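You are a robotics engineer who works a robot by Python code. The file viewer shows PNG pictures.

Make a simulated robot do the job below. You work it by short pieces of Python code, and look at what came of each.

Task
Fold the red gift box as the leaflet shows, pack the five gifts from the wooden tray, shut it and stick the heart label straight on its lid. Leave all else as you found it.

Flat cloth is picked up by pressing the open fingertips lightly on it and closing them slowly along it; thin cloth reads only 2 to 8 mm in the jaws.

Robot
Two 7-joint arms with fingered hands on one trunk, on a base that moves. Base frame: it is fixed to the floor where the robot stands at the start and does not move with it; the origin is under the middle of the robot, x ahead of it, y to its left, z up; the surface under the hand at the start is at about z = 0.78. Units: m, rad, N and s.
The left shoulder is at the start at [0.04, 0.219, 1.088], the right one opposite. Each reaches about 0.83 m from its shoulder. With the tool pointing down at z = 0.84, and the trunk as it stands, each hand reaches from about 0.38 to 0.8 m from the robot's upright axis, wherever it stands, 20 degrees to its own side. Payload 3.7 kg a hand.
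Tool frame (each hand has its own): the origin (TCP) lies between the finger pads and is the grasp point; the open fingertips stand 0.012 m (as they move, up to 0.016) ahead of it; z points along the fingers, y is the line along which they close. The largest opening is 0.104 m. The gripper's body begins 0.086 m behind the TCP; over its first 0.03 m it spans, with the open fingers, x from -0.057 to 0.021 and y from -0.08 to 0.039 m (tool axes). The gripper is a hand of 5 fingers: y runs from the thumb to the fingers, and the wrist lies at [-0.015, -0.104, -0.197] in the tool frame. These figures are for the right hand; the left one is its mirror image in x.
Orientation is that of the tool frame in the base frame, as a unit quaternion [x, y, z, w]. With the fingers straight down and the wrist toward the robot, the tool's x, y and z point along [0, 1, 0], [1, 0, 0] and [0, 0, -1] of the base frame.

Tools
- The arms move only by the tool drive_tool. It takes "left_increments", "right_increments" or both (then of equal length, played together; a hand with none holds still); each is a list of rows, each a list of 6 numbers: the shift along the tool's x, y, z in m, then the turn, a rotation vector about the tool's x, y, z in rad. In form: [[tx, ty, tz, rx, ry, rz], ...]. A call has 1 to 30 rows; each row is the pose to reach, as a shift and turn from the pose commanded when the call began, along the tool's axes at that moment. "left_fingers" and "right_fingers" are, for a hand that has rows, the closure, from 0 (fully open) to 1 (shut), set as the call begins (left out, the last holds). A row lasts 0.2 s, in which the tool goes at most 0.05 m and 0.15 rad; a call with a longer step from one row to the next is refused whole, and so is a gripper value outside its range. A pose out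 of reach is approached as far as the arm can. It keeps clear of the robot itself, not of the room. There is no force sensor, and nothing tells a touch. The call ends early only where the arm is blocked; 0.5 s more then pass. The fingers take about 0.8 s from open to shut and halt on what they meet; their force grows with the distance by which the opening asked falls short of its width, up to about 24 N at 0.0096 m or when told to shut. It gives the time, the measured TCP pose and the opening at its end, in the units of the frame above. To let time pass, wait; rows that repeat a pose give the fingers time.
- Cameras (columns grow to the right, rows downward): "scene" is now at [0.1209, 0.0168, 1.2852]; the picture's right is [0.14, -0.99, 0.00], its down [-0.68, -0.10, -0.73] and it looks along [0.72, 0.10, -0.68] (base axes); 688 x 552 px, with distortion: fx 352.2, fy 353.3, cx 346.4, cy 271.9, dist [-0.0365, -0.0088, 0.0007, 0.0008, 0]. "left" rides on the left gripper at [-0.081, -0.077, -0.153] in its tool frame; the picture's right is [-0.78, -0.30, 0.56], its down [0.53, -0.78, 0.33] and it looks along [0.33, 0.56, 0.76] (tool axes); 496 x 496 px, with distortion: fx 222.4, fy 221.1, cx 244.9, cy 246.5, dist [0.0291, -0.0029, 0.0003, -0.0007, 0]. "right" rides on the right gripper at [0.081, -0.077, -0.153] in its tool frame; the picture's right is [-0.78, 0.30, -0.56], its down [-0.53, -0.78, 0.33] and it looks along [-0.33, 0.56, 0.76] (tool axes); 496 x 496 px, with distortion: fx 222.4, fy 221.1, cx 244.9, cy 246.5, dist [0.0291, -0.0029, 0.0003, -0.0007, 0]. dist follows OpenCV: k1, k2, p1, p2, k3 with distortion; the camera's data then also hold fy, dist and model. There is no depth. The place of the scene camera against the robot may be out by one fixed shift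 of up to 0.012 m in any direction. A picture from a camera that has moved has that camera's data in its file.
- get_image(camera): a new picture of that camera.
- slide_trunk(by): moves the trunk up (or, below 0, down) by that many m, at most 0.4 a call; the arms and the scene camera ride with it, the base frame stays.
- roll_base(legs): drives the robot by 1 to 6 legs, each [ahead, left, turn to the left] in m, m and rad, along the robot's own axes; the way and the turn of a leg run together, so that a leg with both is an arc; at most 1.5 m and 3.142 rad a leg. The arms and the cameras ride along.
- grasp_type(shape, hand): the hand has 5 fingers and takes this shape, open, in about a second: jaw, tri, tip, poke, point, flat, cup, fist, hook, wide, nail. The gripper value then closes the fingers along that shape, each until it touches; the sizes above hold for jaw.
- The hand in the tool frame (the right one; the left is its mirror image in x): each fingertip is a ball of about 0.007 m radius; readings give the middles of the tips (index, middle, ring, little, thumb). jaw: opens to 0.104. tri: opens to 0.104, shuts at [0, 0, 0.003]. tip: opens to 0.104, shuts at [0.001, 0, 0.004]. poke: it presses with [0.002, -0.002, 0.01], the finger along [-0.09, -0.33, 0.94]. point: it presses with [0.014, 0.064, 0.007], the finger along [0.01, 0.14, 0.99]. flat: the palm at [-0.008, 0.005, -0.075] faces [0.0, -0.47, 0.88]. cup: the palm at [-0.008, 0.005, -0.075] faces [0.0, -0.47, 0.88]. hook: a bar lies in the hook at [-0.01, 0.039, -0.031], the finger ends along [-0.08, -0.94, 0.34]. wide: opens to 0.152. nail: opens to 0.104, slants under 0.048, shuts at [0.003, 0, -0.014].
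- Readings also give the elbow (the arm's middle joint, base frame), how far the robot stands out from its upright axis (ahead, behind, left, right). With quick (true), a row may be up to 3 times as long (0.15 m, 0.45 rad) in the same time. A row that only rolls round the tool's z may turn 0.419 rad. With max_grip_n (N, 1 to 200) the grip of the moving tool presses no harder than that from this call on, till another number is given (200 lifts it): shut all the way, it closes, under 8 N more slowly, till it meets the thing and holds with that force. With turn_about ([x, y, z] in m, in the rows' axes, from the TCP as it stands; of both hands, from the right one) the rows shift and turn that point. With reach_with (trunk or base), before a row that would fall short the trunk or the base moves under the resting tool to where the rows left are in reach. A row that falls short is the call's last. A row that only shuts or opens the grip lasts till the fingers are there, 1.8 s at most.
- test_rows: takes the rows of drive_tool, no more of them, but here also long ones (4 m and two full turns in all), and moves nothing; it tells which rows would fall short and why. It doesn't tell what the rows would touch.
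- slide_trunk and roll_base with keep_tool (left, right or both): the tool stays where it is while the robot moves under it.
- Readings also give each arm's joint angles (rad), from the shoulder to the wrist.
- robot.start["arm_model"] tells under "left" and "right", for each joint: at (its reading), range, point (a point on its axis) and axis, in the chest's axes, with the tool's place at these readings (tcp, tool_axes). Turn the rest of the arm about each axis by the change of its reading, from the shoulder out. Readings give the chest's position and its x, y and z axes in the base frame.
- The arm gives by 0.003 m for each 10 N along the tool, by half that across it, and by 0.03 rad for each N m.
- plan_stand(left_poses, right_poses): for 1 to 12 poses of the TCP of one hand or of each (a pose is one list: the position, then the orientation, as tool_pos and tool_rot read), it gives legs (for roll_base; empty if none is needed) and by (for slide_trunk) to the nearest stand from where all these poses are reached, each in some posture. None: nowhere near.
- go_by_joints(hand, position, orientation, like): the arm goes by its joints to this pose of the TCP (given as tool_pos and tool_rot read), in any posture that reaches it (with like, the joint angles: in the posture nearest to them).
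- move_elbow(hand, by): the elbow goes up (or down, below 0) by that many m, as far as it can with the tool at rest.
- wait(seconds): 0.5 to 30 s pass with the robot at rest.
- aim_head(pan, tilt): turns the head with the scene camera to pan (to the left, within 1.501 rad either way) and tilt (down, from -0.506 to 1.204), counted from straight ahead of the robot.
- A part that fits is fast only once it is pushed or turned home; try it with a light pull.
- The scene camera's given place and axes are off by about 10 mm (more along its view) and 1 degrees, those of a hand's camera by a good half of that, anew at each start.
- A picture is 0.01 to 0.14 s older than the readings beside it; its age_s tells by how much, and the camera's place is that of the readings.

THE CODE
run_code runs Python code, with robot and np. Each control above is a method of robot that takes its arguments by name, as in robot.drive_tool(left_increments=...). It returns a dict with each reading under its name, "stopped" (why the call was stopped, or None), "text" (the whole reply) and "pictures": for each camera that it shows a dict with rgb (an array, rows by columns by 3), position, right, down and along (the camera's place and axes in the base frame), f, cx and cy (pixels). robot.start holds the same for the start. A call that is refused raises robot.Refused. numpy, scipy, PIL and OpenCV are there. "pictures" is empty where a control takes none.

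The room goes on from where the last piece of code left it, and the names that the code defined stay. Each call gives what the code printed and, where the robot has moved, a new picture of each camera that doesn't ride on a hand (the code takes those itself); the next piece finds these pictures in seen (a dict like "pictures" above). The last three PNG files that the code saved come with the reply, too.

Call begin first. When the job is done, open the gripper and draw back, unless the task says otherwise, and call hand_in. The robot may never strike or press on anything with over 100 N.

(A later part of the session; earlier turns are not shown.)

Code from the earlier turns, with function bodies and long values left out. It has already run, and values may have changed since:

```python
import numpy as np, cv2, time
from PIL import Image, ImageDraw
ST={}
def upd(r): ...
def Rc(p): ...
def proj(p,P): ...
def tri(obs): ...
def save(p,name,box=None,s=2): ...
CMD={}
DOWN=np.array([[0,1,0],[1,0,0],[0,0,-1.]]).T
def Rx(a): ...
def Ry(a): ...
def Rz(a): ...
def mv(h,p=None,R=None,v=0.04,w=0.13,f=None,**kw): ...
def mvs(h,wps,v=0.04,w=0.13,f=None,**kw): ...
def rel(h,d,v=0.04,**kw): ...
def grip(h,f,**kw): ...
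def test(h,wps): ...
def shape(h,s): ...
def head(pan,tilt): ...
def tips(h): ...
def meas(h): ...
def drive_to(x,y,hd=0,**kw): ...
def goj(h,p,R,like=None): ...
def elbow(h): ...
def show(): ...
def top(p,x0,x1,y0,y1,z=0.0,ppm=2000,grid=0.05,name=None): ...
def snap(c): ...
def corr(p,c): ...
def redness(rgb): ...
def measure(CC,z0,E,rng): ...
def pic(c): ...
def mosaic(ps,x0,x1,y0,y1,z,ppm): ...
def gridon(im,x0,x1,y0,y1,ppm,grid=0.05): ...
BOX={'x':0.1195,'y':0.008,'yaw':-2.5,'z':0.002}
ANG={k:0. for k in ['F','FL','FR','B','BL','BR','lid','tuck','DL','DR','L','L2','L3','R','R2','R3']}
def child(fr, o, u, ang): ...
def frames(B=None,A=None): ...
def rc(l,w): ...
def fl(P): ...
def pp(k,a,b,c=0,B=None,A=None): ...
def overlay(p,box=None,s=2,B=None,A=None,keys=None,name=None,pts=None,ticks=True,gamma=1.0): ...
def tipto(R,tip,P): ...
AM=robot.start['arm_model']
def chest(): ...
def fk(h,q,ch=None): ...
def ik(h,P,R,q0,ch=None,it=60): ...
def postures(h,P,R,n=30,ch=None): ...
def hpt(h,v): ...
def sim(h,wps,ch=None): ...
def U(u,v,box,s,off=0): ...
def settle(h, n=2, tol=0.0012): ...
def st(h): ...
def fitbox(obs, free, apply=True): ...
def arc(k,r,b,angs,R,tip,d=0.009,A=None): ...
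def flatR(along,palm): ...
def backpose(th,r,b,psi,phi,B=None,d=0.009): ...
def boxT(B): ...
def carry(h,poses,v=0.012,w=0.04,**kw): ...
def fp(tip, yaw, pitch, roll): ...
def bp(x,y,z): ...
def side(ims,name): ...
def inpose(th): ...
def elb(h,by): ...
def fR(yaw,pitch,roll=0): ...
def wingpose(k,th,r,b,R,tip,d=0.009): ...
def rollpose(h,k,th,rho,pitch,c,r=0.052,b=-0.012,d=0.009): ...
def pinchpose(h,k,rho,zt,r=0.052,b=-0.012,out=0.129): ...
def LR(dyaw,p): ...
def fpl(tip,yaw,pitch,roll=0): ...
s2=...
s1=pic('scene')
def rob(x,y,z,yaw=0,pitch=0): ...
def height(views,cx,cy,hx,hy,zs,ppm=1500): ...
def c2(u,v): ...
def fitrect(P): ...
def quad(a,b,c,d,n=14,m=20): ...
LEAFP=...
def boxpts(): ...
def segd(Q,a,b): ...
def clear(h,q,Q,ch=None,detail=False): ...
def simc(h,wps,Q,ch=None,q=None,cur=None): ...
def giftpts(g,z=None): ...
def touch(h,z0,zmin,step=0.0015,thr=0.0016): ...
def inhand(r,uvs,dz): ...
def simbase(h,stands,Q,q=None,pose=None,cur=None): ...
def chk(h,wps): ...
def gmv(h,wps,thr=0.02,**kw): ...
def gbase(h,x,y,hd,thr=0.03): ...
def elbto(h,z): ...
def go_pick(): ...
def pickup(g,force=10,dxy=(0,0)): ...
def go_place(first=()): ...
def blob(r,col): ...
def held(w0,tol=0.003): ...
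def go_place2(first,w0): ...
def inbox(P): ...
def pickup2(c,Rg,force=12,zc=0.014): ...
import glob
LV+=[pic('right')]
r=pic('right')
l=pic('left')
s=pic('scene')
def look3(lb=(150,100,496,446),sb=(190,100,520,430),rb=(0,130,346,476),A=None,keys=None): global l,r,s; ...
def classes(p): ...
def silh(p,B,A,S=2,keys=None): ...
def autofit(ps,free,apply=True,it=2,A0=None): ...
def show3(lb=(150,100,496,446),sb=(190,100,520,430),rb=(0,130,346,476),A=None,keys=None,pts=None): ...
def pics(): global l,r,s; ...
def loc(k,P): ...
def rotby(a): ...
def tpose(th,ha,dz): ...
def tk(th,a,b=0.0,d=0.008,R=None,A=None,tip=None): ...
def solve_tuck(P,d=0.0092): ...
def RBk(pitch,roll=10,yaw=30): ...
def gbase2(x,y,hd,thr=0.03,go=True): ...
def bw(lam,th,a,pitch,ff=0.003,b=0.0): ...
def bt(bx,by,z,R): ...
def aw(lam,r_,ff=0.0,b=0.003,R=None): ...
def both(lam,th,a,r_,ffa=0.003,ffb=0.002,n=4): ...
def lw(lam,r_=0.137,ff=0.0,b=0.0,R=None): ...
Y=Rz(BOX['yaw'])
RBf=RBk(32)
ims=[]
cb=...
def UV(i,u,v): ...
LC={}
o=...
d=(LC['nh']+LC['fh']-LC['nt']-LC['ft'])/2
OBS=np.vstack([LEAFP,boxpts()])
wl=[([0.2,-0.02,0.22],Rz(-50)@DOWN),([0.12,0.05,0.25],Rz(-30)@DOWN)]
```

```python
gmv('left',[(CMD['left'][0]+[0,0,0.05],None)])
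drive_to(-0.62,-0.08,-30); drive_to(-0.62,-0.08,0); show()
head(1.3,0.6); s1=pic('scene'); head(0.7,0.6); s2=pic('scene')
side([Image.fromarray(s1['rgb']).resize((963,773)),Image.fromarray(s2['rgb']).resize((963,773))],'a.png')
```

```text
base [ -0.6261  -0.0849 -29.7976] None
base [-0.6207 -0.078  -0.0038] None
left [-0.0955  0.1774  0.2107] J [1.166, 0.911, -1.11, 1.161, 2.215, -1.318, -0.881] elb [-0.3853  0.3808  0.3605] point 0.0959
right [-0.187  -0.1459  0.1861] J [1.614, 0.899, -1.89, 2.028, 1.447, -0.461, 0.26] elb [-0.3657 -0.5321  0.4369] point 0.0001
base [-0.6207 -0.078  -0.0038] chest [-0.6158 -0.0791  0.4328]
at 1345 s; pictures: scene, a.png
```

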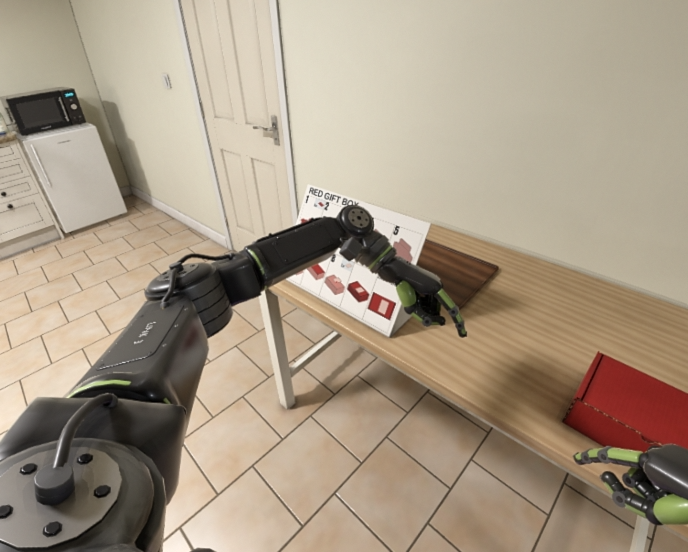

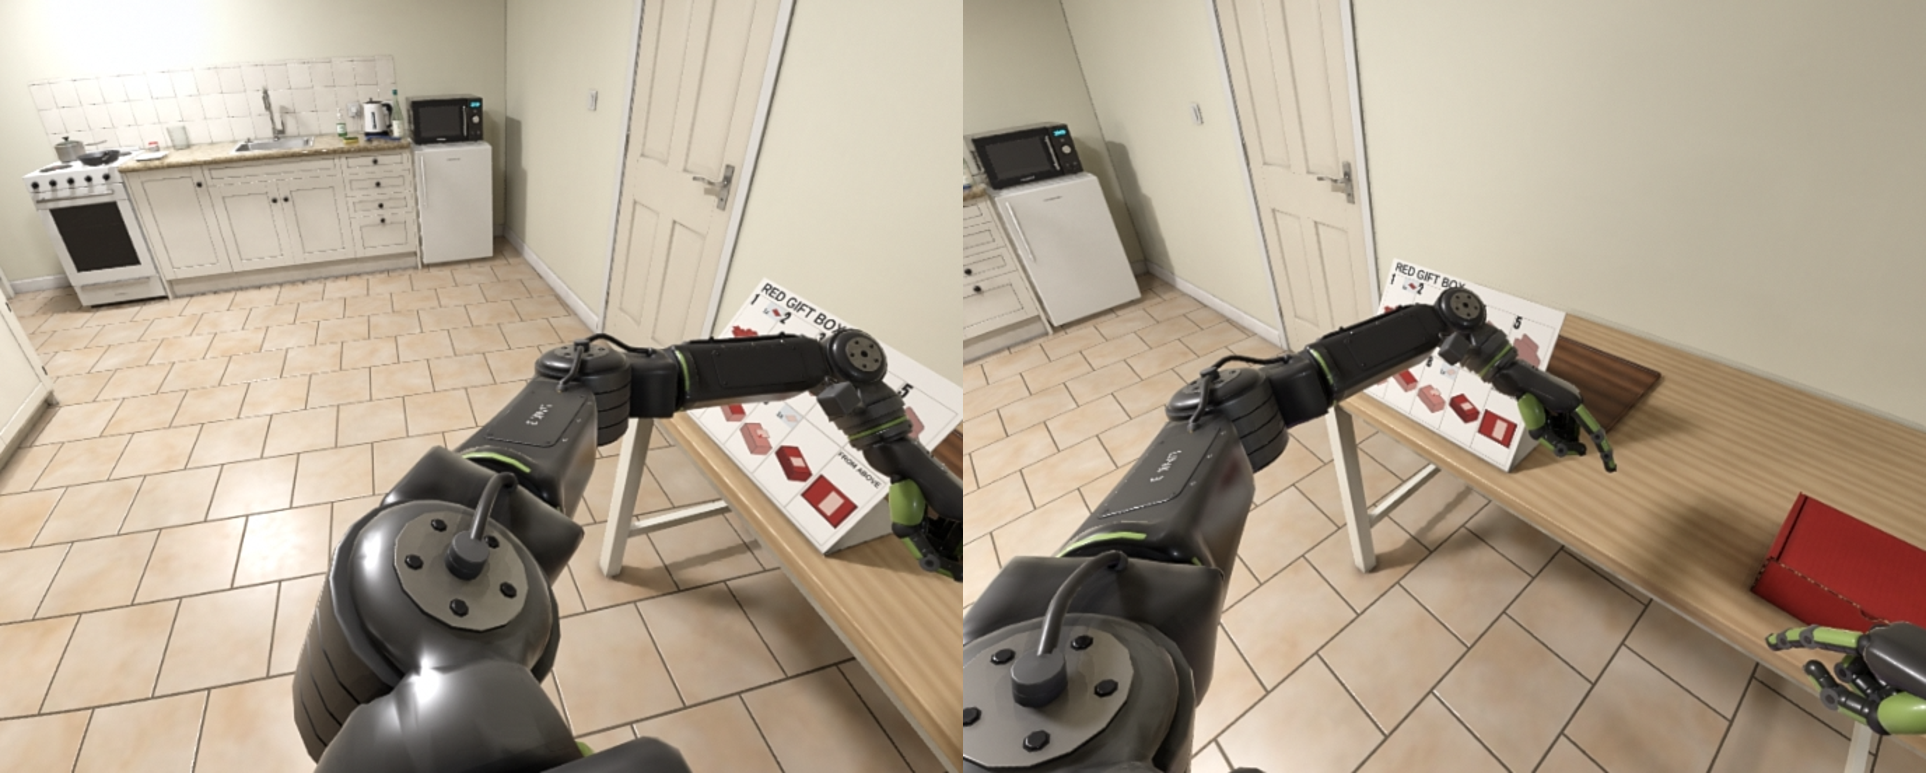

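```python
print(glob.glob('/workdir/*.png'))
wl=[([-0.2,0.36,0.25],Rz(-10)@DOWN),([-0.33,0.47,0.25],Rz(0)@DOWN)]
simc('left',wl,OBS); print(test('left',wl)[:100])
# camera pose helper
CAMO={'right':np.array([0.081,-0.077,-0.153]),'left':np.array([-0.081,-0.077,-0.153])}
rr=pic('right'); p,R=meas('right'); CR={'right':R.T@Rc(rr)}; ll=pic('left'); p,R=meas('left'); CR['left']=R.T@Rc(ll); print(CR)
```

```text
[]
err 0.000 clr 0.219 hand q [ 1.18  1.67 -1.16  1.95  1.53 -0.93  0.14] elb [-0.59  0.46  0.45]
err 0.000 clr 0.340 hand q [ 1.23  2.13 -1.37  1.96  1.85 -0.78 -0.23] elb [-0.72  0.42  0.49]
every row is in reach
left fingertips at the last pose, as now bent (base frame): [[0.082, 0.089, 1.
{'right': array([[-0.7811, -0.5303, -0.3297],
       [ 0.2934, -0.7778,  0.5559],
       [-0.5512,  0.3374,  0.7631]]), 'left': array([[-0.7816,  0.526 ,  0.3354],
       [-0.2968, -0.7865,  0.5416],
       [ 0.5487,  0.3239,  0.7708]])}
at 1345 s; pictures: scene
```

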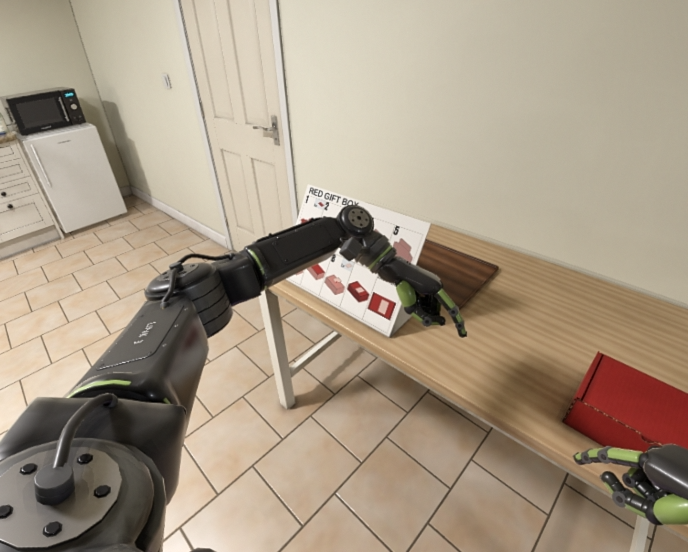

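```python
gmv('left',wl); gmv('right',[([-0.22,-0.25,0.2],Rz(15)@Ry(-20)@DOWN)])
drive_to(-0.62,0.42,0); head(0,0.75)
def campose(h,C,R): return (np.array(C,float)-R@CAMO[h],R)
T_=np.array([0.075,0.385,0.055]); best=[]
for yw in (0,10,20,30):
  for pt in (10,20,30,40):
    for C in ([-0.04,0.35,0.15],[-0.02,0.34,0.15],[-0.05,0.36,0.13]):
        R=Rz(yw)@Ry(-pt)@DOWN; P,_=campose('right',C,R); d=T_-C; d/=np.linalg.norm(d); ang=np.degrees(np.arccos(d@(R@CR['right'][:,2])))
        H=np.array([[x,y,z] for x in (-0.058,0.027) for y in (-0.052,0.07) for z in (-0.12,-0.06,0.007)])@R.T+P
        cl=min(np.linalg.norm(LEAFP[:,None]-H[None],axis=2).min(),H[:,2].min())
        if cl>0.035: best.append((round(ang),round(cl,3),yw,pt,C))
print(sorted(best)[:8])
```

```text
Traceback (most recent call last):
  File "code173", line 1, in <module>
    gmv('left',wl); gmv('right',[([-0.22,-0.25,0.2],Rz(15)@Ry(-20)@DOWN)])
                    ~~~^^^^^^^^^^^^^^^^^^^^^^^^^^^^^^^^^^^^^^^^^^^^^^^^^^^
RuntimeError: guard: err 0.023 clr 0.262 hand q [ 1.63  1.16 -2.05  2.46  0.21 -1.    1.55]
at 1348 s; pictures: scene
```

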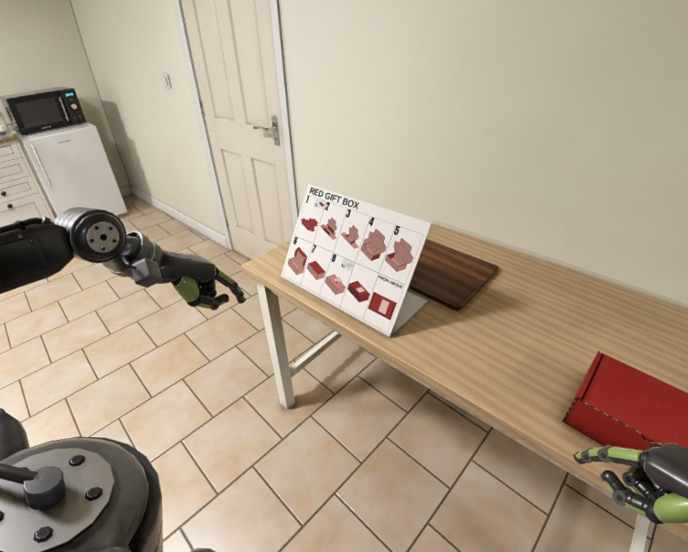

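```python
drive_to(-0.62,0.42,0); head(0,0.75)
def campose(h,C,R): return (np.array(C,float)-R@CAMO[h],R)
T_=np.array([0.075,0.385,0.055]); best=[]
for yw in (0,10,20,30):
  for pt in (0,10,20,30,40):
    for C in ([-0.04,0.35,0.15],[-0.02,0.34,0.17],[-0.05,0.36,0.13],[-0.07,0.36,0.17]):
        R=Rz(yw)@Ry(-pt)@DOWN; P,_=campose('right',C,R); d=T_-C; d/=np.linalg.norm(d); ang=np.degrees(np.arccos(d@(R@CR['right'][:,2])))
        H=np.array([[x,y,z] for x in (-0.058,0.027) for y in (-0.052,0.07) for z in (-0.12,-0.06,0.007)])@R.T+P
        cl=min(np.linalg.norm(LEAFP[:,None]-H[None],axis=2).min(),H[:,2].min())
        if cl>0.03: best.append((round(ang),round(float(cl),3),yw,pt,C))
print(sorted(best)[:10]); show()
s=pic('scene'); save(s,'a.png',(200,150,520,400),5)
```

```text
base [-0.6143  0.4253 -0.1757] None
[(30, 0.032, 0, 30, [-0.07, 0.36, 0.17]), (41, 0.031, 0, 40, [-0.04, 0.35, 0.15]), (44, 0.041, 0, 30, [-0.02, 0.34, 0.17]), (51, 0.042, 0, 40, [-0.02, 0.34, 0.17])]
left [-0.3285  0.9753  0.2506] J [1.232, 2.133, -1.365, 1.965, 1.841, -0.791, -0.223] elb [-0.7197  0.9269  0.4863] point 0.0959
right [-0.1857  0.3576  0.1855] J [1.614, 0.895, -1.89, 2.021, 1.457, -0.461, 0.251] elb [-0.3659 -0.0294  0.4352] point 0.0001
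base [-0.6143  0.4253 -0.1757] chest [-0.6171  0.4281  0.4323]
at 1353 s; pictures: scene, a.png
```

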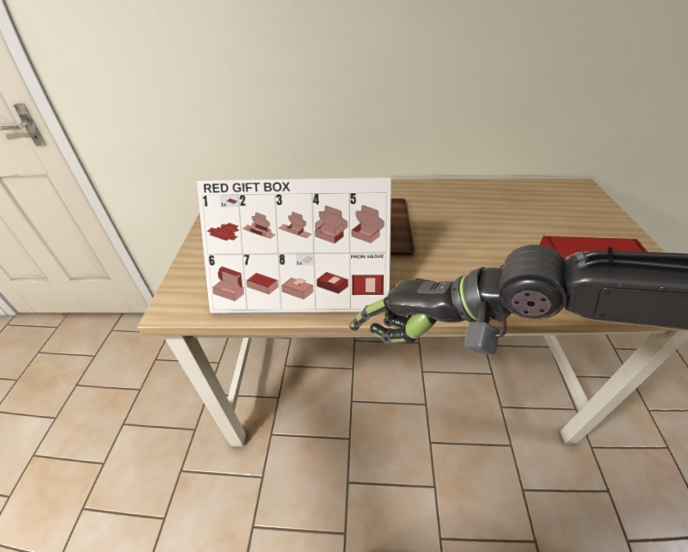

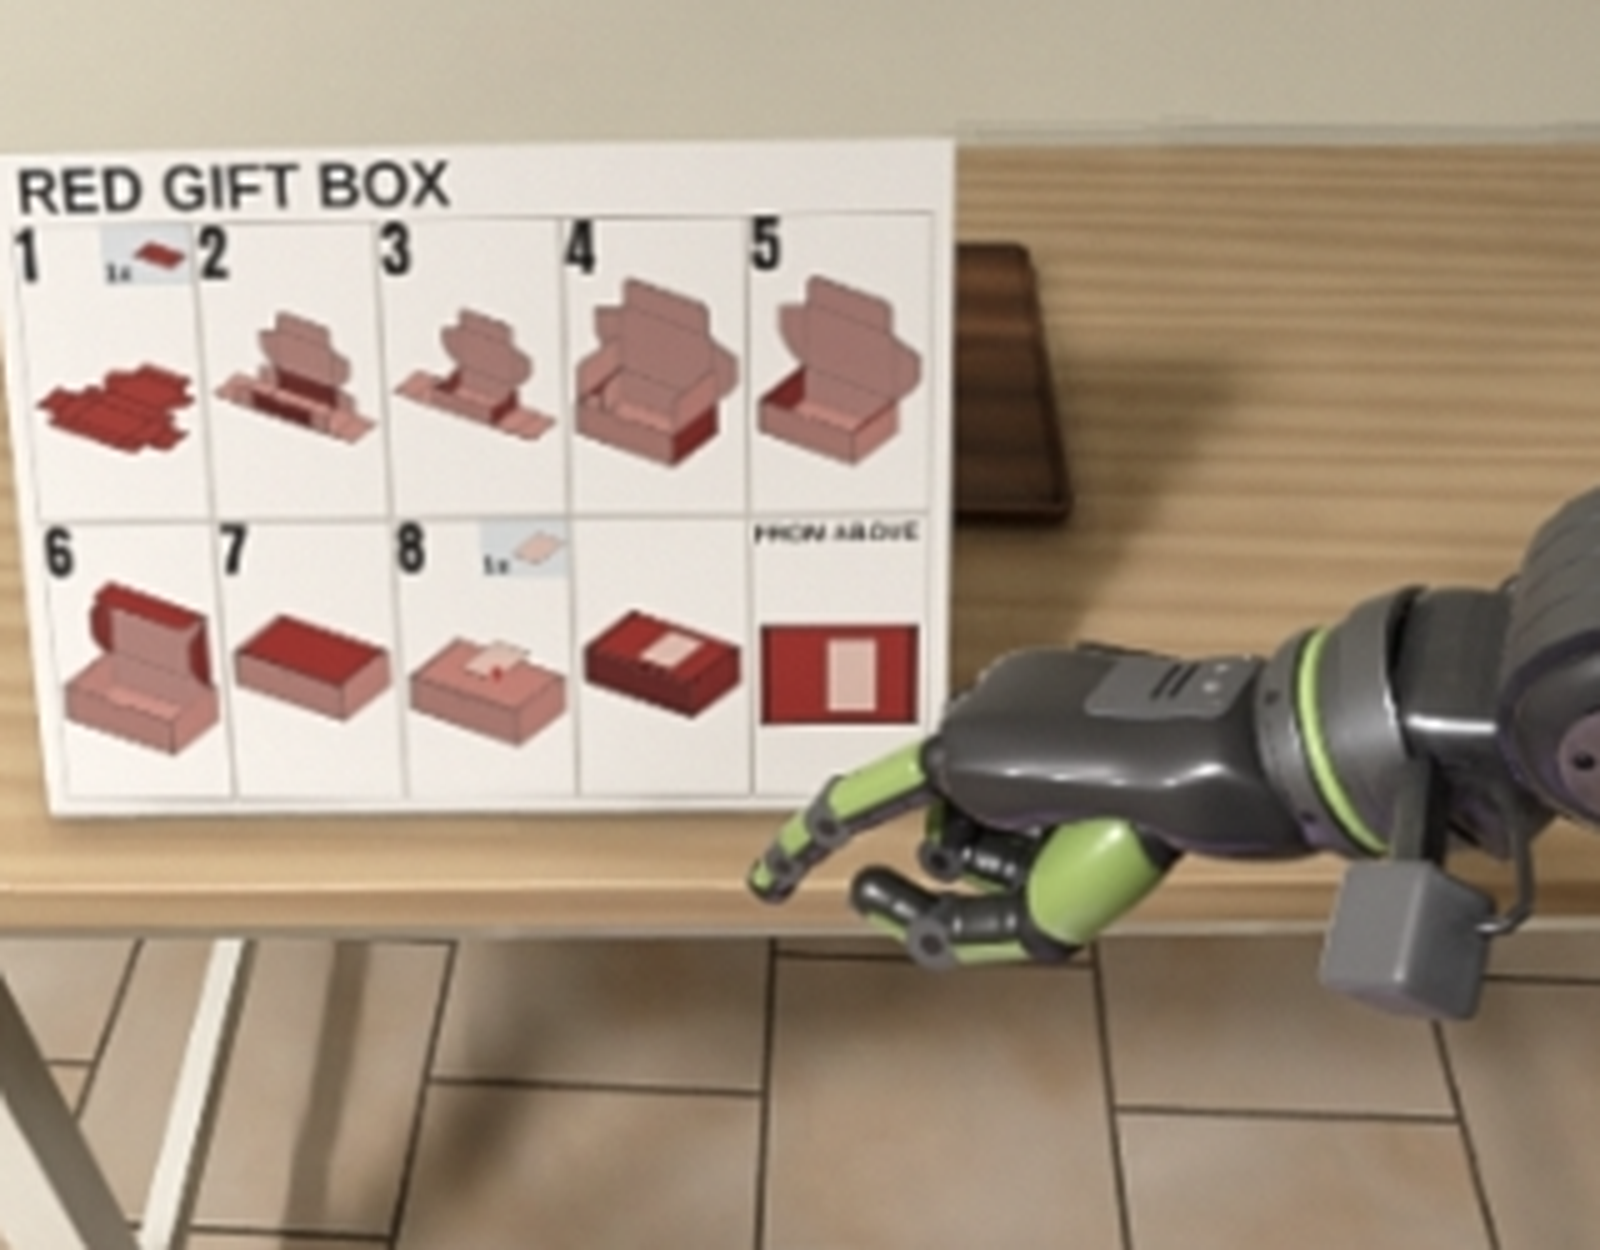

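```python
def UPR(yaw,pitch,roll=0):
    # thumb on top: tool z forward (pitched down), tool y down
    return Rz(yaw)@Ry(pitch)@Rx(roll)@np.array([[0,0,1],[-1,0,0],[0,-1,0]],float)
print(UPR(0,0),np.linalg.det(UPR(0,0)))
lo,hi=np.array(AM['left']['range']).T
PG=np.array([0.327,0.744,0.077])+0.007*np.array([0.923,-0.385,0])
for bb in [(-0.33,1.0,-35),(-0.35,0.95,-20),(-0.30,1.1,-45)]:
    ch=(np.array([bb[0],bb[1],0.43]),Rz(bb[2])); print(bb)
    for m,q,e in postures('left',PG,UPR(-42,5),n=30,ch=ch)[:7]: print('  ',round(m,2),np.round(q,2),np.round(e,2),clear('left',q,LEAFP,ch,True))
print('placing')
PP=bp(-0.045,-0.02,0.11)
for bb in [(-0.50,-0.15,-5),(-0.48,-0.05,-20),(-0.55,-0.15,-5)]:
    ch=(np.array([bb[0],bb[1],0.43]),Rz(bb[2])); print(bb)
    for m,q,e in postures('left',PP,Rz(BOX['yaw'])@Ry(18)@UPR(-19,0),n=30,ch=ch)[:7]: print('  ',round(m,2),np.round(q,2),np.round(e,2),clear('left',q,OBS,ch,True))
```

```text
[[ 0.  0.  1.]
 [-1.  0.  0.]
 [ 0. -1.  0.]] 1.0
(-0.33, 1.0, -35)
   0.91 [ 1.1   0.51 -1.56  1.24  0.44 -0.68 -1.98] [0.12 1.12 0.3 ] (np.float64(0.028336587885452867), 'hand')
   0.91 [ 1.03  0.51 -1.43  1.24  0.42 -0.71 -2.08] [0.11 1.13 0.29] (np.float64(0.02833677547575999), 'hand')
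   0.79 [ 0.93  0.49 -1.25  1.24  0.39 -0.75 -2.21] [0.1  1.13 0.26] (np.float64(0.028339382072062068), 'hand')
   0.67 [ 0.85  0.46 -1.1   1.24  0.36 -0.78 -2.33] [0.08 1.13 0.24] (np.float64(0.02836578488217998), 'hand')
   0.39 [ 1.43  0.42 -2.18  1.24  0.45 -0.53 -1.45] [0.13 1.08 0.38] (np.float64(0.028372234470160372), 'hand')
   0.18 [ 1.34  0.47 -2.    1.24 -2.68  0.58  1.52] [0.13 1.1  0.36] (np.float64(0.028336167180490764), 'hand')
   0.15 [ 0.53 -0.22  0.2   1.24 -0.08 -0.91  2.85] [-0.07  1.    0.17] (np.float64(0.02833846817311337), 'hand')
(-0.35, 0.95, -20)
   0.63 [ 1.21  0.23 -1.75  0.96  0.71 -0.47 -2.2 ] [0.06 1.09 0.32] (np.float64(0.02833699823299301), 'hand')
   0.62 [ 1.11  0.24 -1.51  0.96  0.66 -0.54 -2.38] [0.04 1.1  0.29] (np.float64(0.028417578824461977), 'hand')
   0.45 [ 1.    0.22 -1.28  0.96  0.59 -0.61 -2.55] [0.03 1.1  0.27] (np.float64(0.02836755509678323), 'hand')
   0.44 [ 0.99  0.22 -1.27  0.96  0.59 -0.61 -2.56] [0.03 1.1  0.26] (np.float64(0.028353294339917713), 'hand')
   0.28 [ 1.43  0.13 -2.28  0.96 -2.45  0.3   1.48] [0.06 1.06 0.37] (np.float64(0.028335425914868366), 'hand')
   0.28 [ 0.96  0.2  -1.18  0.96 -2.58  0.63  0.52] [0.02 1.09 0.26] (np.float64(0.028338386987384827), 'hand')
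   0.22 [ 0.88  0.16 -0.99  0.96 -2.65  0.68  0.39] [0.01 1.09 0.24] (np.float64(0.028368189418392482), 'hand')
(-0.3, 1.1, -45)
   0.87 [ 1.06  0.47 -1.47  1.17  0.37 -0.8  -1.91] [0.15 1.13 0.29] (np.float64(0.02833971014644838), 'hand')
   0.86 [ 1.03  0.46 -1.41  1.17  0.36 -0.81 -1.94] [0.15 1.13 0.28] (np.float64(0.028347858122985577), 'hand')
   0.85 [ 0.96  0.45 -1.28  1.17  0.32 -0.83 -2.03] [0.14 1.14 0.27] (np.float64(0.028337393579531765), 'hand')
   0.84 [ 0.94  0.44 -1.23  1.17  0.3  -0.84 -2.06] [0.14 1.14 0.26] (np.float64(0.028423148703614516), 'hand')
   0.8 [ 0.84  0.4  -1.04  1.17  0.24 -0.87 -2.2 ] [0.12 1.14 0.24] (np.float64(0.028349027538392142), 'hand')
   0.25 [ 1.42  0.38 -2.18  1.17 -2.61  0.64  1.74] [0.16 1.09 0.38] (np.float64(0.02833646021698836), 'hand')
   0.13 [ 0.56  0.   -0.18  1.17 -0.1  -0.91 -2.87] [0.01 1.09 0.17] (np.float64(0.028382163914496418), 'hand')
placing
(-0.5, -0.15, -5)
   0.72 [ 1.18  0.32 -1.57  1.54  0.69 -1.03 -2.  ] [-0.15  0.12  0.31] (np.float64(0.036514724264275995), 'hand')
   0.72 [ 1.09  0.32 -1.44  1.54  0.64 -1.09 -2.09] [-0.16  0.12  0.29] (np.float64(0.036502154842700925), 'hand')
   0.69 [ 0.95  0.29 -1.25  1.54  0.55 -1.17 -2.22] [-0.18  0.11  0.26] (np.float64(0.03651686355262441), 'hand')
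   0.66 [ 0.88  0.26 -1.14  1.54  0.5  -1.21 -2.3 ] [-0.19  0.11  0.24] (np.float64(0.03649954790656223), 'hand')
   0.44 [ 1.25  0.32 -1.66  1.54 -2.42  0.98  1.21] [-0.14  0.12  0.33] (np.float64(0.03654224611784523), 'hand')
   0.32 [ 1.03  0.31 -1.36  1.54 -2.54  1.12  1.  ] [-0.17  0.12  0.28] (np.float64(0.03648946320899605), 'hand')
   0.17 [ 1.75  0.07 -2.39  1.54 -2.28  0.54  1.81] [-0.13  0.04  0.47] (np.float64(0.03648950939313413), 'hand')
(-0.48, -0.05, -20)
   0.76 [ 1.06  0.36 -1.42  1.59  0.53 -1.23 -1.84] [-0.09  0.14  0.29] (np.float64(0.03655088333957988), 'hand')
   0.75 [ 1.03  0.35 -1.37  1.59  0.51 -1.25 -1.88] [-0.09  0.14  0.28] (np.float64(0.036499441768112324), 'hand')
   0.68 [ 0.87  0.3  -1.15  1.59  0.4  -1.33 -2.04] [-0.12  0.13  0.24] (np.float64(0.03656411603690927), 'hand')
   0.66 [ 0.81  0.27 -1.07  1.59  0.35 -1.35 -2.1 ] [-0.13  0.13  0.22] (np.float64(0.036489664868096995), 'hand')
   0.21 [ 0.99  0.34 -1.33  1.59 -2.65  1.27  1.23] [-0.09  0.14  0.27] (np.float64(0.03652716686337607), 'hand')
   0.2 [ 0.98  0.34 -1.31  1.59 -2.66  1.27  1.22] [-0.1   0.14  0.27] (np.float64(0.03656615632099256), 'hand')
   0.17 [ 1.75  0.11 -2.39  1.59 -2.28  0.71  2.01] [-0.07  0.05  0.47] (np.float64(0.036530407451512086), 'hand')
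(-0.55, -0.15, -5)
   0.66 [ 1.25  0.26 -1.61  1.31  0.83 -0.9  -2.12] [-0.19  0.1   0.33] (np.float64(0.036572371761164686), 'hand')
   0.63 [ 1.03  0.23 -1.25  1.31  0.66 -1.06 -2.33] [-0.22  0.09  0.27] (np.float64(0.036520325594886695), 'hand')
   0.62 [ 0.99  0.22 -1.2   1.31  0.63 -1.08 -2.37] [-0.22  0.09  0.27] (np.float64(0.03649088206127458), 'hand')
   0.61 [ 0.96  0.21 -1.15  1.31  0.6  -1.1  -2.4 ] [-0.22  0.09  0.26] (np.float64(0.03659741696947275), 'hand')
   0.45 [ 1.11  0.25 -1.4   1.31 -2.41  0.99  0.89] [-0.2  0.1  0.3] (np.float64(0.036512138714476984), 'hand')
   0.33 [ 0.97  0.21 -1.16  1.31 -2.53  1.09  0.75] [-0.22  0.09  0.26] (np.float64(0.036525278988946024), 'hand')
   0.25 [ 0.89  0.17 -1.03  1.31 -2.61  1.14  0.66] [-0.24  0.08  0.24] (np.float64(0.03654702042383836), 'hand')
at 1353 s; pictures: none, as the robot has not moved
```

```python
wr=[([-0.2,0.1,0.22],Rz(10)@DOWN),([-0.33,-0.08,0.22],Rz(0)@DOWN)]
simc('right',wr,OBS); gmv('right',wr)
drive_to(-0.66,1.2,0)
shape('left','tri'); grip('left',0.7)
goj('left',[-0.10,1.27,0.2],UPR(-7,5),like=[1.1,0.6,-1.56,1.7,0.44,-0.9,-1.98]); show()
print(ST['left_fingertips'])
head(-0.5,0.6)
```

```text
err 0.000 clr 0.274 hand q [ 1.83  1.49 -1.89  2.21  1.16 -0.96  0.67] elb [-0.53 -0.11  0.44]
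err 0.000 clr 0.337 hand q [ 1.85  2.13 -1.77  2.12  1.48 -1.04 -0.02] elb [-0.73 -0.07  0.39]
base [-0.6612  1.1937 -0.3475] None
left at [-0.371   1.7423  0.249 ] err mm [ 1.6  1.3 -2. ] rot err deg [-0.1  0.1 -0. ] w 0.0308
left [-0.1001  1.2709  0.2001] None [1.168, 0.56, -1.482, 1.953, 0.4, -1.347, -1.785]
left [-0.1001  1.2709  0.2001] J [1.168, 0.56, -1.482, 1.953, 0.4, -1.347, -1.785] elb [-0.361   1.5645  0.3284] tri 0.0308
right [-0.3702  0.6878  0.2209] J [1.824, 2.122, -1.765, 2.114, 1.475, -1.014, -0.009] elb [-0.7691  0.6967  0.3914] point 0.0001
base [-0.6613  1.1938 -0.3475] chest [-0.6596  1.1922  0.4354]
[[-0.0092, 0.0231, 0.0046], [0.0097, 0.0236, 0.0046], [0.0248, -0.0064, -0.0546], [0.0369, -0.0082, -0.0614], [0.0, -0.0232, 0.0029]]
at 1371 s; pictures: scene
```

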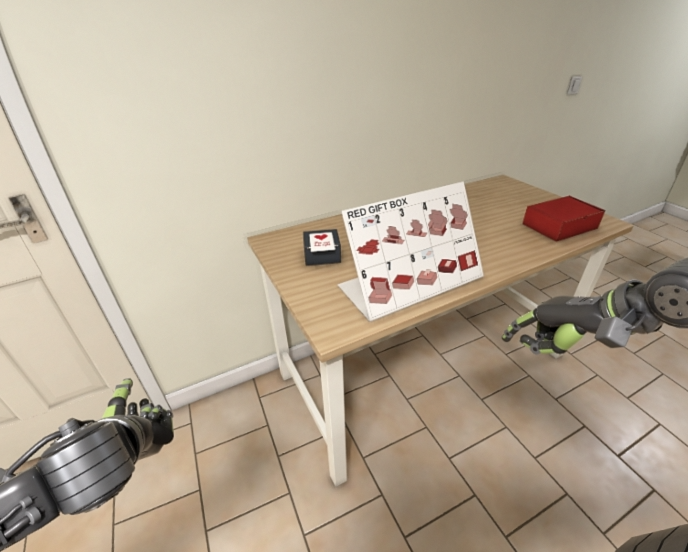

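```python
gmv('left',[([-0.14,1.44,0.2],UPR(-7,15))])
drive_to(-0.66,1.2,-35); drive_to(-0.50,1.11,-35); drive_to(-0.33,1.0,-35); head(0.1,0.65); show()
pics(); LV2=[l,s]
LP=np.array([LC[k] for k in ('nt','ft','fh','nh')])
side([overlay(l,(150,130,450,430),3,keys=[],pts=LP),overlay(s,(250,200,450,400),4.5,keys=[],pts=LP)],'a.png')
```

```text
base [ -0.6604   1.2    -35.0688] None
base [ -0.4969   1.112  -34.9542] None
base [ -0.3321   1.0006 -34.8969] None
left [0.2362 0.9028 0.1984] J [1.194, 1.101, -1.438, 2.133, 0.742, -1.107, -2.072] elb [0.1043 1.2928 0.3775] tri 0.0308
right [-0.3827  0.4162  0.2199] J [1.824, 2.122, -1.765, 2.11, 1.477, -1.012, -0.01] elb [-0.7029  0.6475  0.3936] point 0.0001
base [ -0.3322   1.0007 -34.8969] chest [-0.3346  0.9978  0.4352]
at 1381 s; pictures: scene, a.png
```

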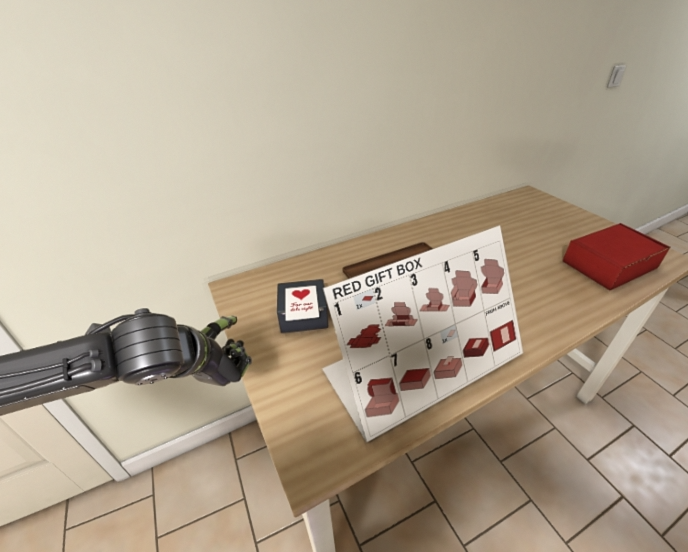

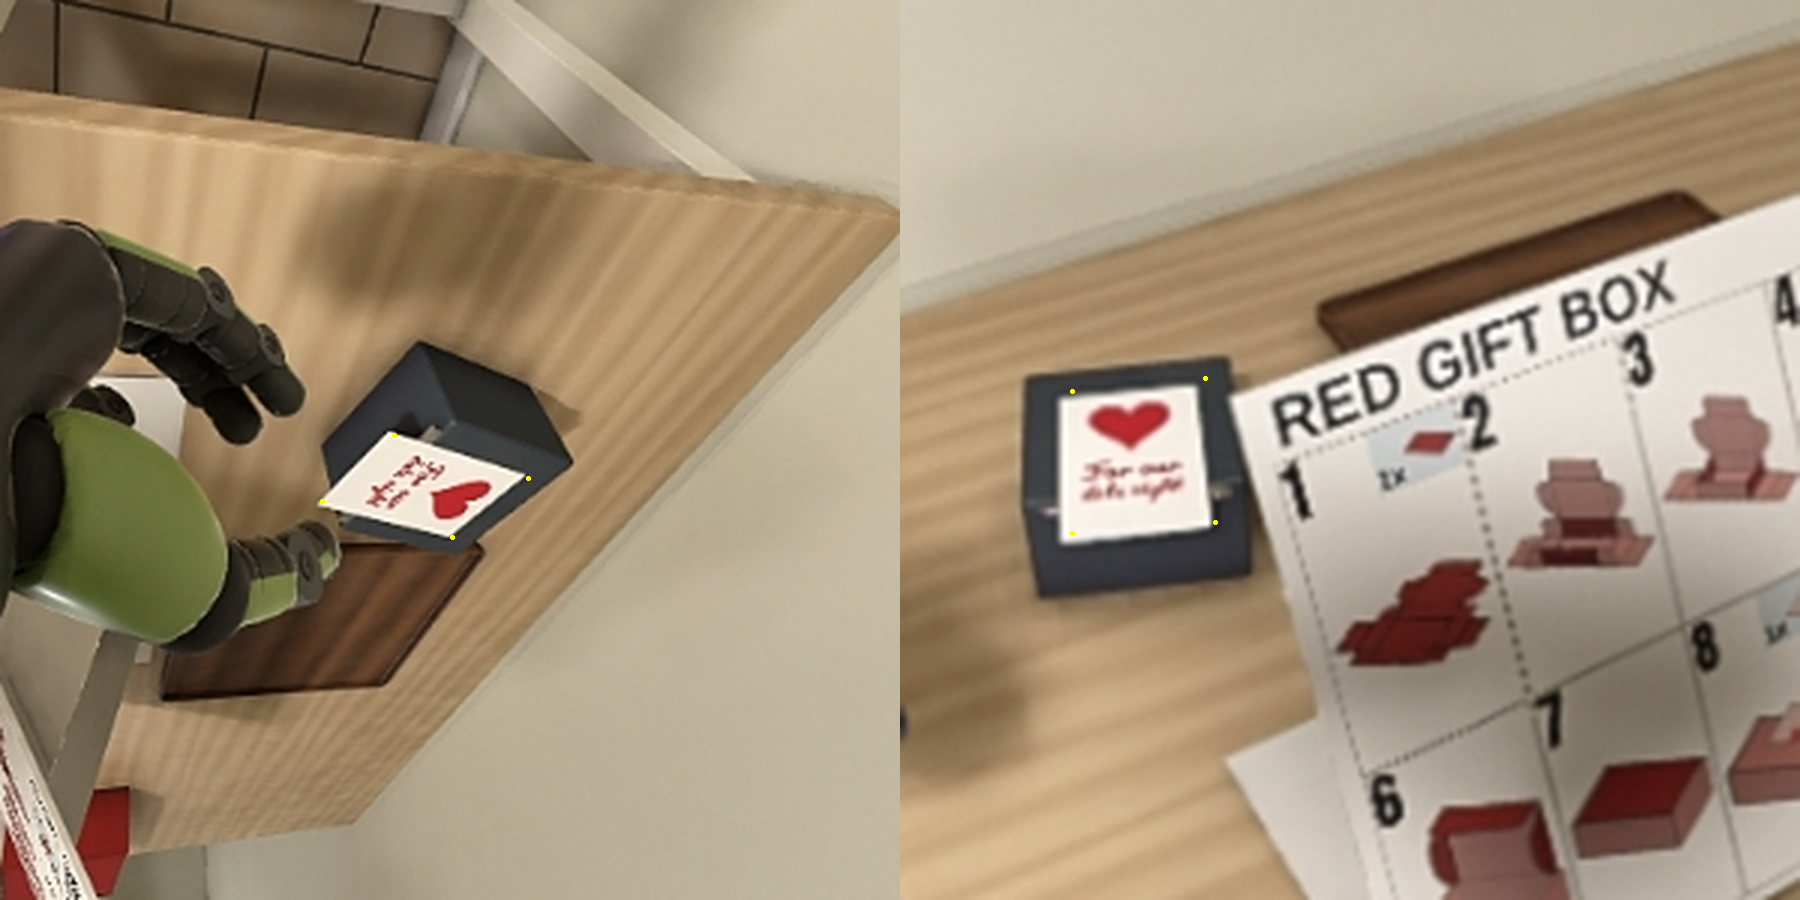

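```python
av=np.array([np.cos(np.radians(-42)),np.sin(np.radians(-42)),0])
BLK=np.array([[x,y,z] for x,y in np.vstack([np.linspace(a,b,8) for a,b in [((0.338,0.68),(0.435,0.637)),((0.435,0.637),(0.477,0.744)),((0.477,0.744),(0.38,0.787)),((0.38,0.787),(0.338,0.68))]]) for z in (0.01,0.04,0.075)])
OBS=np.vstack([LEAFP,BLK,boxpts()])
V=[]
for P,R in [(PG+[0.03,0.0,0.085],UPR(-42,30)),(PG-0.035*av+[0,0,0.03],UPR(-42,10)),(PG-0.05*av+[0,0,0.0],UPR(-42,0))]:
    gmv('left',[(P,R)],v=0.025,w=0.08); settle('left'); V.append(pic('left'))
show()
def cropat(p,P,half,out=660,pts=None,gamma=1.0):
    u=proj(p,P); d=np.linalg.norm(p['position']-P); w=int(half/d*p['f']); box=(int(u[0])-w,int(u[1])-w,int(u[0])+w,int(u[1])+w)
    return box,overlay(p,box,out/(2*w),keys=[],pts=pts,gamma=gamma)
cs=[cropat(p,LP.mean(0),0.095,pts=LP) for p in V]; print([c[0] for c in cs]); side([c[1] for c in cs],'a.png')
```

```text
left [0.2965 0.7737 0.0764] J [0.932, 0.625, -1.44, 1.463, 0.152, -0.747, -1.854] elb [0.0975 1.1709 0.2754] tri 0.0308
right [-0.3825  0.4164  0.2193] J [1.824, 2.122, -1.765, 2.112, 1.477, -1.014, -0.01] elb [-0.7082  0.6486  0.396 ] point 0.0001
base [ -0.3322   1.0007 -34.8969] chest [-0.3339  0.9965  0.436 ]
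[(178, 176, 332, 330), (214, 202, 372, 360), (225, 217, 381, 373)]
at 1388 s; pictures: scene, a.png
```

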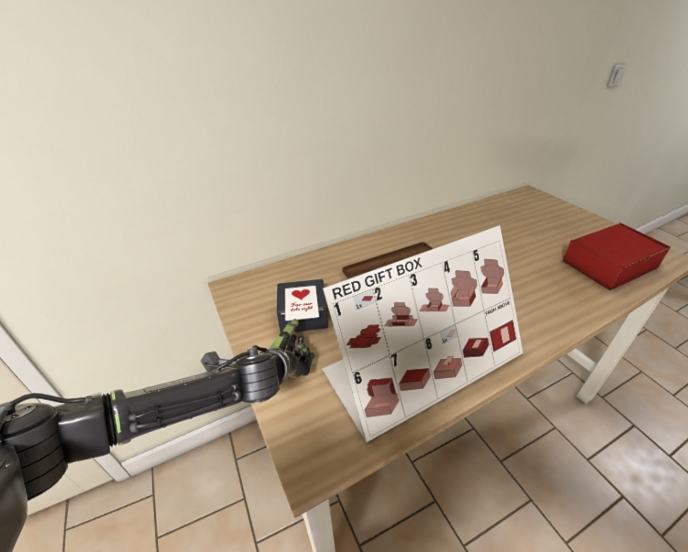

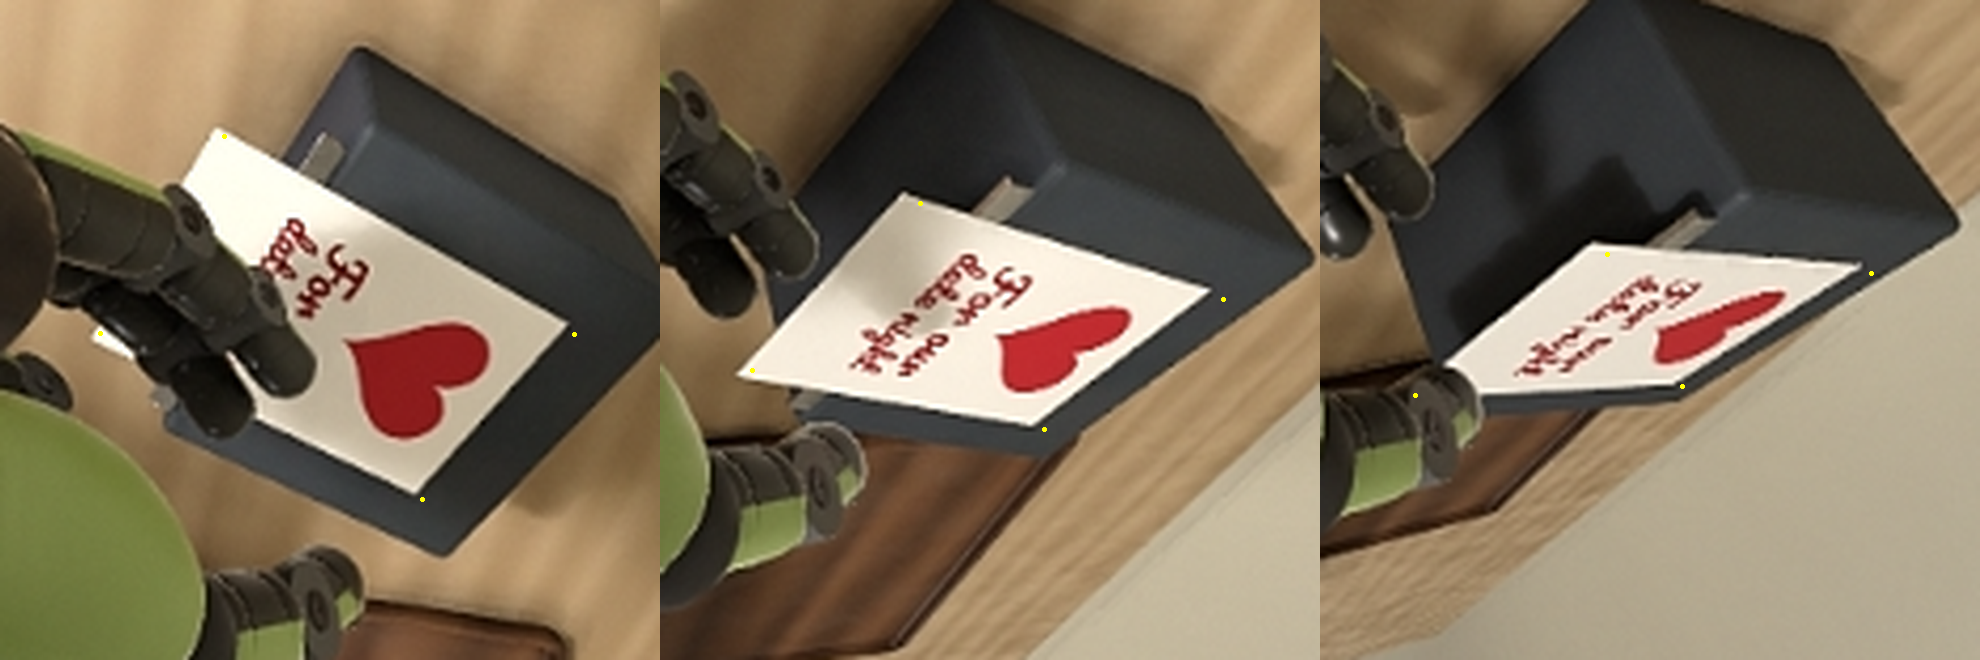

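```python
from scipy.optimize import least_squares
def labcorn(x,L,W):
    R=Rz(x[3])@Ry(x[4])@Rx(x[5]); return {k:np.array(x[:3])+R@np.array(v) for k,v in {'nt':(-L/2,-W/2,0),'ft':(-L/2,W/2,0),'fh':(L/2,W/2,0),'nh':(L/2,-W/2,0)}.items()}
def fitlab(obs,x0,size=None,fix=()):
    free=[i for i in range(6) if i not in fix]
    def mk(y):
        x=np.array(x0,float); x[free]=y[:len(free)]; return x,(size or y[len(free):])
    def res(y):
        x,sz=mk(y); C=labcorn(x,*sz); return np.concatenate([proj(p,C[k])-uv for p,k,uv in obs])
    y0=np.r_[np.array(x0,float)[free],[] if size else [0.115,0.075]]
    so=least_squares(res,y0,x_scale=np.r_[[0.001 if i<3 else 1 for i in free],[] if size else [0.001,0.001]]); x,sz=mk(so.x); print('label',x.round(4),np.round(sz,4),'rms',so.fun.std().round(2),np.abs(so.fun).max().round(1)); return x,sz
def O_(i,k,u,v,boxes,views): b=boxes[i]; return (views[i],k,U(u,v,b,660/(b[2]-b[0]),660*i))
bs=[c[0] for c in cs]
obs=[O_(*a,bs,V) for a in [(0,'ft',217,127),(0,'nt',93,337),(0,'fh',569,325),(0,'nh',417,493),(1,'ft',906,193),(1,'nt',737,375),(1,'fh',1211,290),(1,'nh',1031,426),(2,'ft',1593,242),(2,'fh',1862,264),(2,'nh',1672,384)]]
XL,SZ=fitlab(obs,[0.38,0.722,0.077,-22.7,0,0])
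X_,e=tri([O_(0,'p',326,133,bs,V)[::2],O_(1,'p',1008,178,bs,V)[::2],O_(2,'p',1696,209,bs,V)[::2]]); print('peel corner',(X_-XL[:3])@Rz(XL[3]),e)
X_,e=tri([O_(0,'p',371,126,bs,V)[::2],O_(1,'p',1060,163,bs,V)[::2],O_(2,'p',1748,193,bs,V)[::2]]); print('block corner',(X_-XL[:3])@Rz(XL[3]),e)
```

```text
label [  0.3775   0.7214   0.0744 -21.9109  -0.0714   0.0013] [0.1143 0.0759] rms 0.39 0.8
peel corner [-0.0324  0.0493 -0.0034] [0.0010850347881668956, 0.0012491446600500574, 0.00036250310576397063]
block corner [-0.0235  0.0576 -0.0031] [0.0005654392109213728, 0.000933013722300283, 0.0005239435530390815]
at 1388 s; pictures: none, as the robot has not moved
```

```python
grip('left',1,max_grip_n=15); upd(robot.wait(seconds=1)); T_=np.array(ST['left_fingertips']); print(T_)
grip('left',0.78); upd(robot.wait(seconds=0.5)); print(np.array(ST['left_fingertips']),ST['left_grip_width'])
PC=np.array([T_[4,0],(T_[4,1]+T_[:2,1].mean())/2,(T_[4,2]+T_[:2,2].mean())/2]); print('pinch centre',PC)
RG=UPR(-42,3); RL=Rz(XL[3])
PG=XL[:3]+RL@np.array([-0.0452,0,0])-RG@PC
print(chk('left',[(PG,RG)]))
mv('left',PG-0.03*av,RG,v=0.01); settle('left')
mv('left',PG,RG,v=0.005); settle('left')
pics(); print((tips('left')-XL[:3])@RL)
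side([overlay(l,(190,190,360,360),5.5,keys=[],pts=tips('left')[[0,1,4]]),overlay(s,(250,260,370,380),7.8,keys=[])],'a.png')
```

```text
left at [0.2966 0.7737 0.0764] err mm [ 0.3 -1.  -0.6] rot err deg [0.1 0.4 0. ] w 0.0
[[-0.0092  0.0065  0.0041]
 [ 0.0098  0.0002  0.0025]
 [ 0.024  -0.0053 -0.0633]
 [ 0.0363 -0.006  -0.0696]
 [ 0.0002 -0.0003  0.0019]]
left at [0.2966 0.7737 0.0764] err mm [ 0.3 -1.  -0.6] rot err deg [ 0.   0.3 -0.1] w 0.0208
[[-0.009   0.0183  0.004 ]
 [ 0.0081  0.0195  0.0041]
 [ 0.025  -0.0066 -0.0548]
 [ 0.0362 -0.008  -0.0622]
 [ 0.0001 -0.0202  0.0032]] 0.0209
pinch centre [0.0002 0.0015 0.0026]
(np.float64(3.56860746140376e-05), (np.float64(0.022015627729814656), 'hand'), array([ 1.0364,  0.5029, -1.4865,  1.2071,  0.3561, -0.6494, -1.9919]))
left at [0.3103 0.7596 0.0762] err mm [-1.3 -0.6  0.2] rot err deg [-0.2  0.4 -0. ] w 0.0209
left at [0.3343 0.7408 0.0768] err mm [0.5 0.8 0.8] rot err deg [0.1 0.2 0.1] w 0.0209
[[-0.0415  0.0094 -0.0161]
 [-0.0473 -0.0067 -0.0173]
 [-0.1069 -0.003   0.0121]
 [-0.1176 -0.011   0.014 ]
 [-0.0433  0.0004  0.0224]]
at 1397 s; pictures: scene, a.png
```

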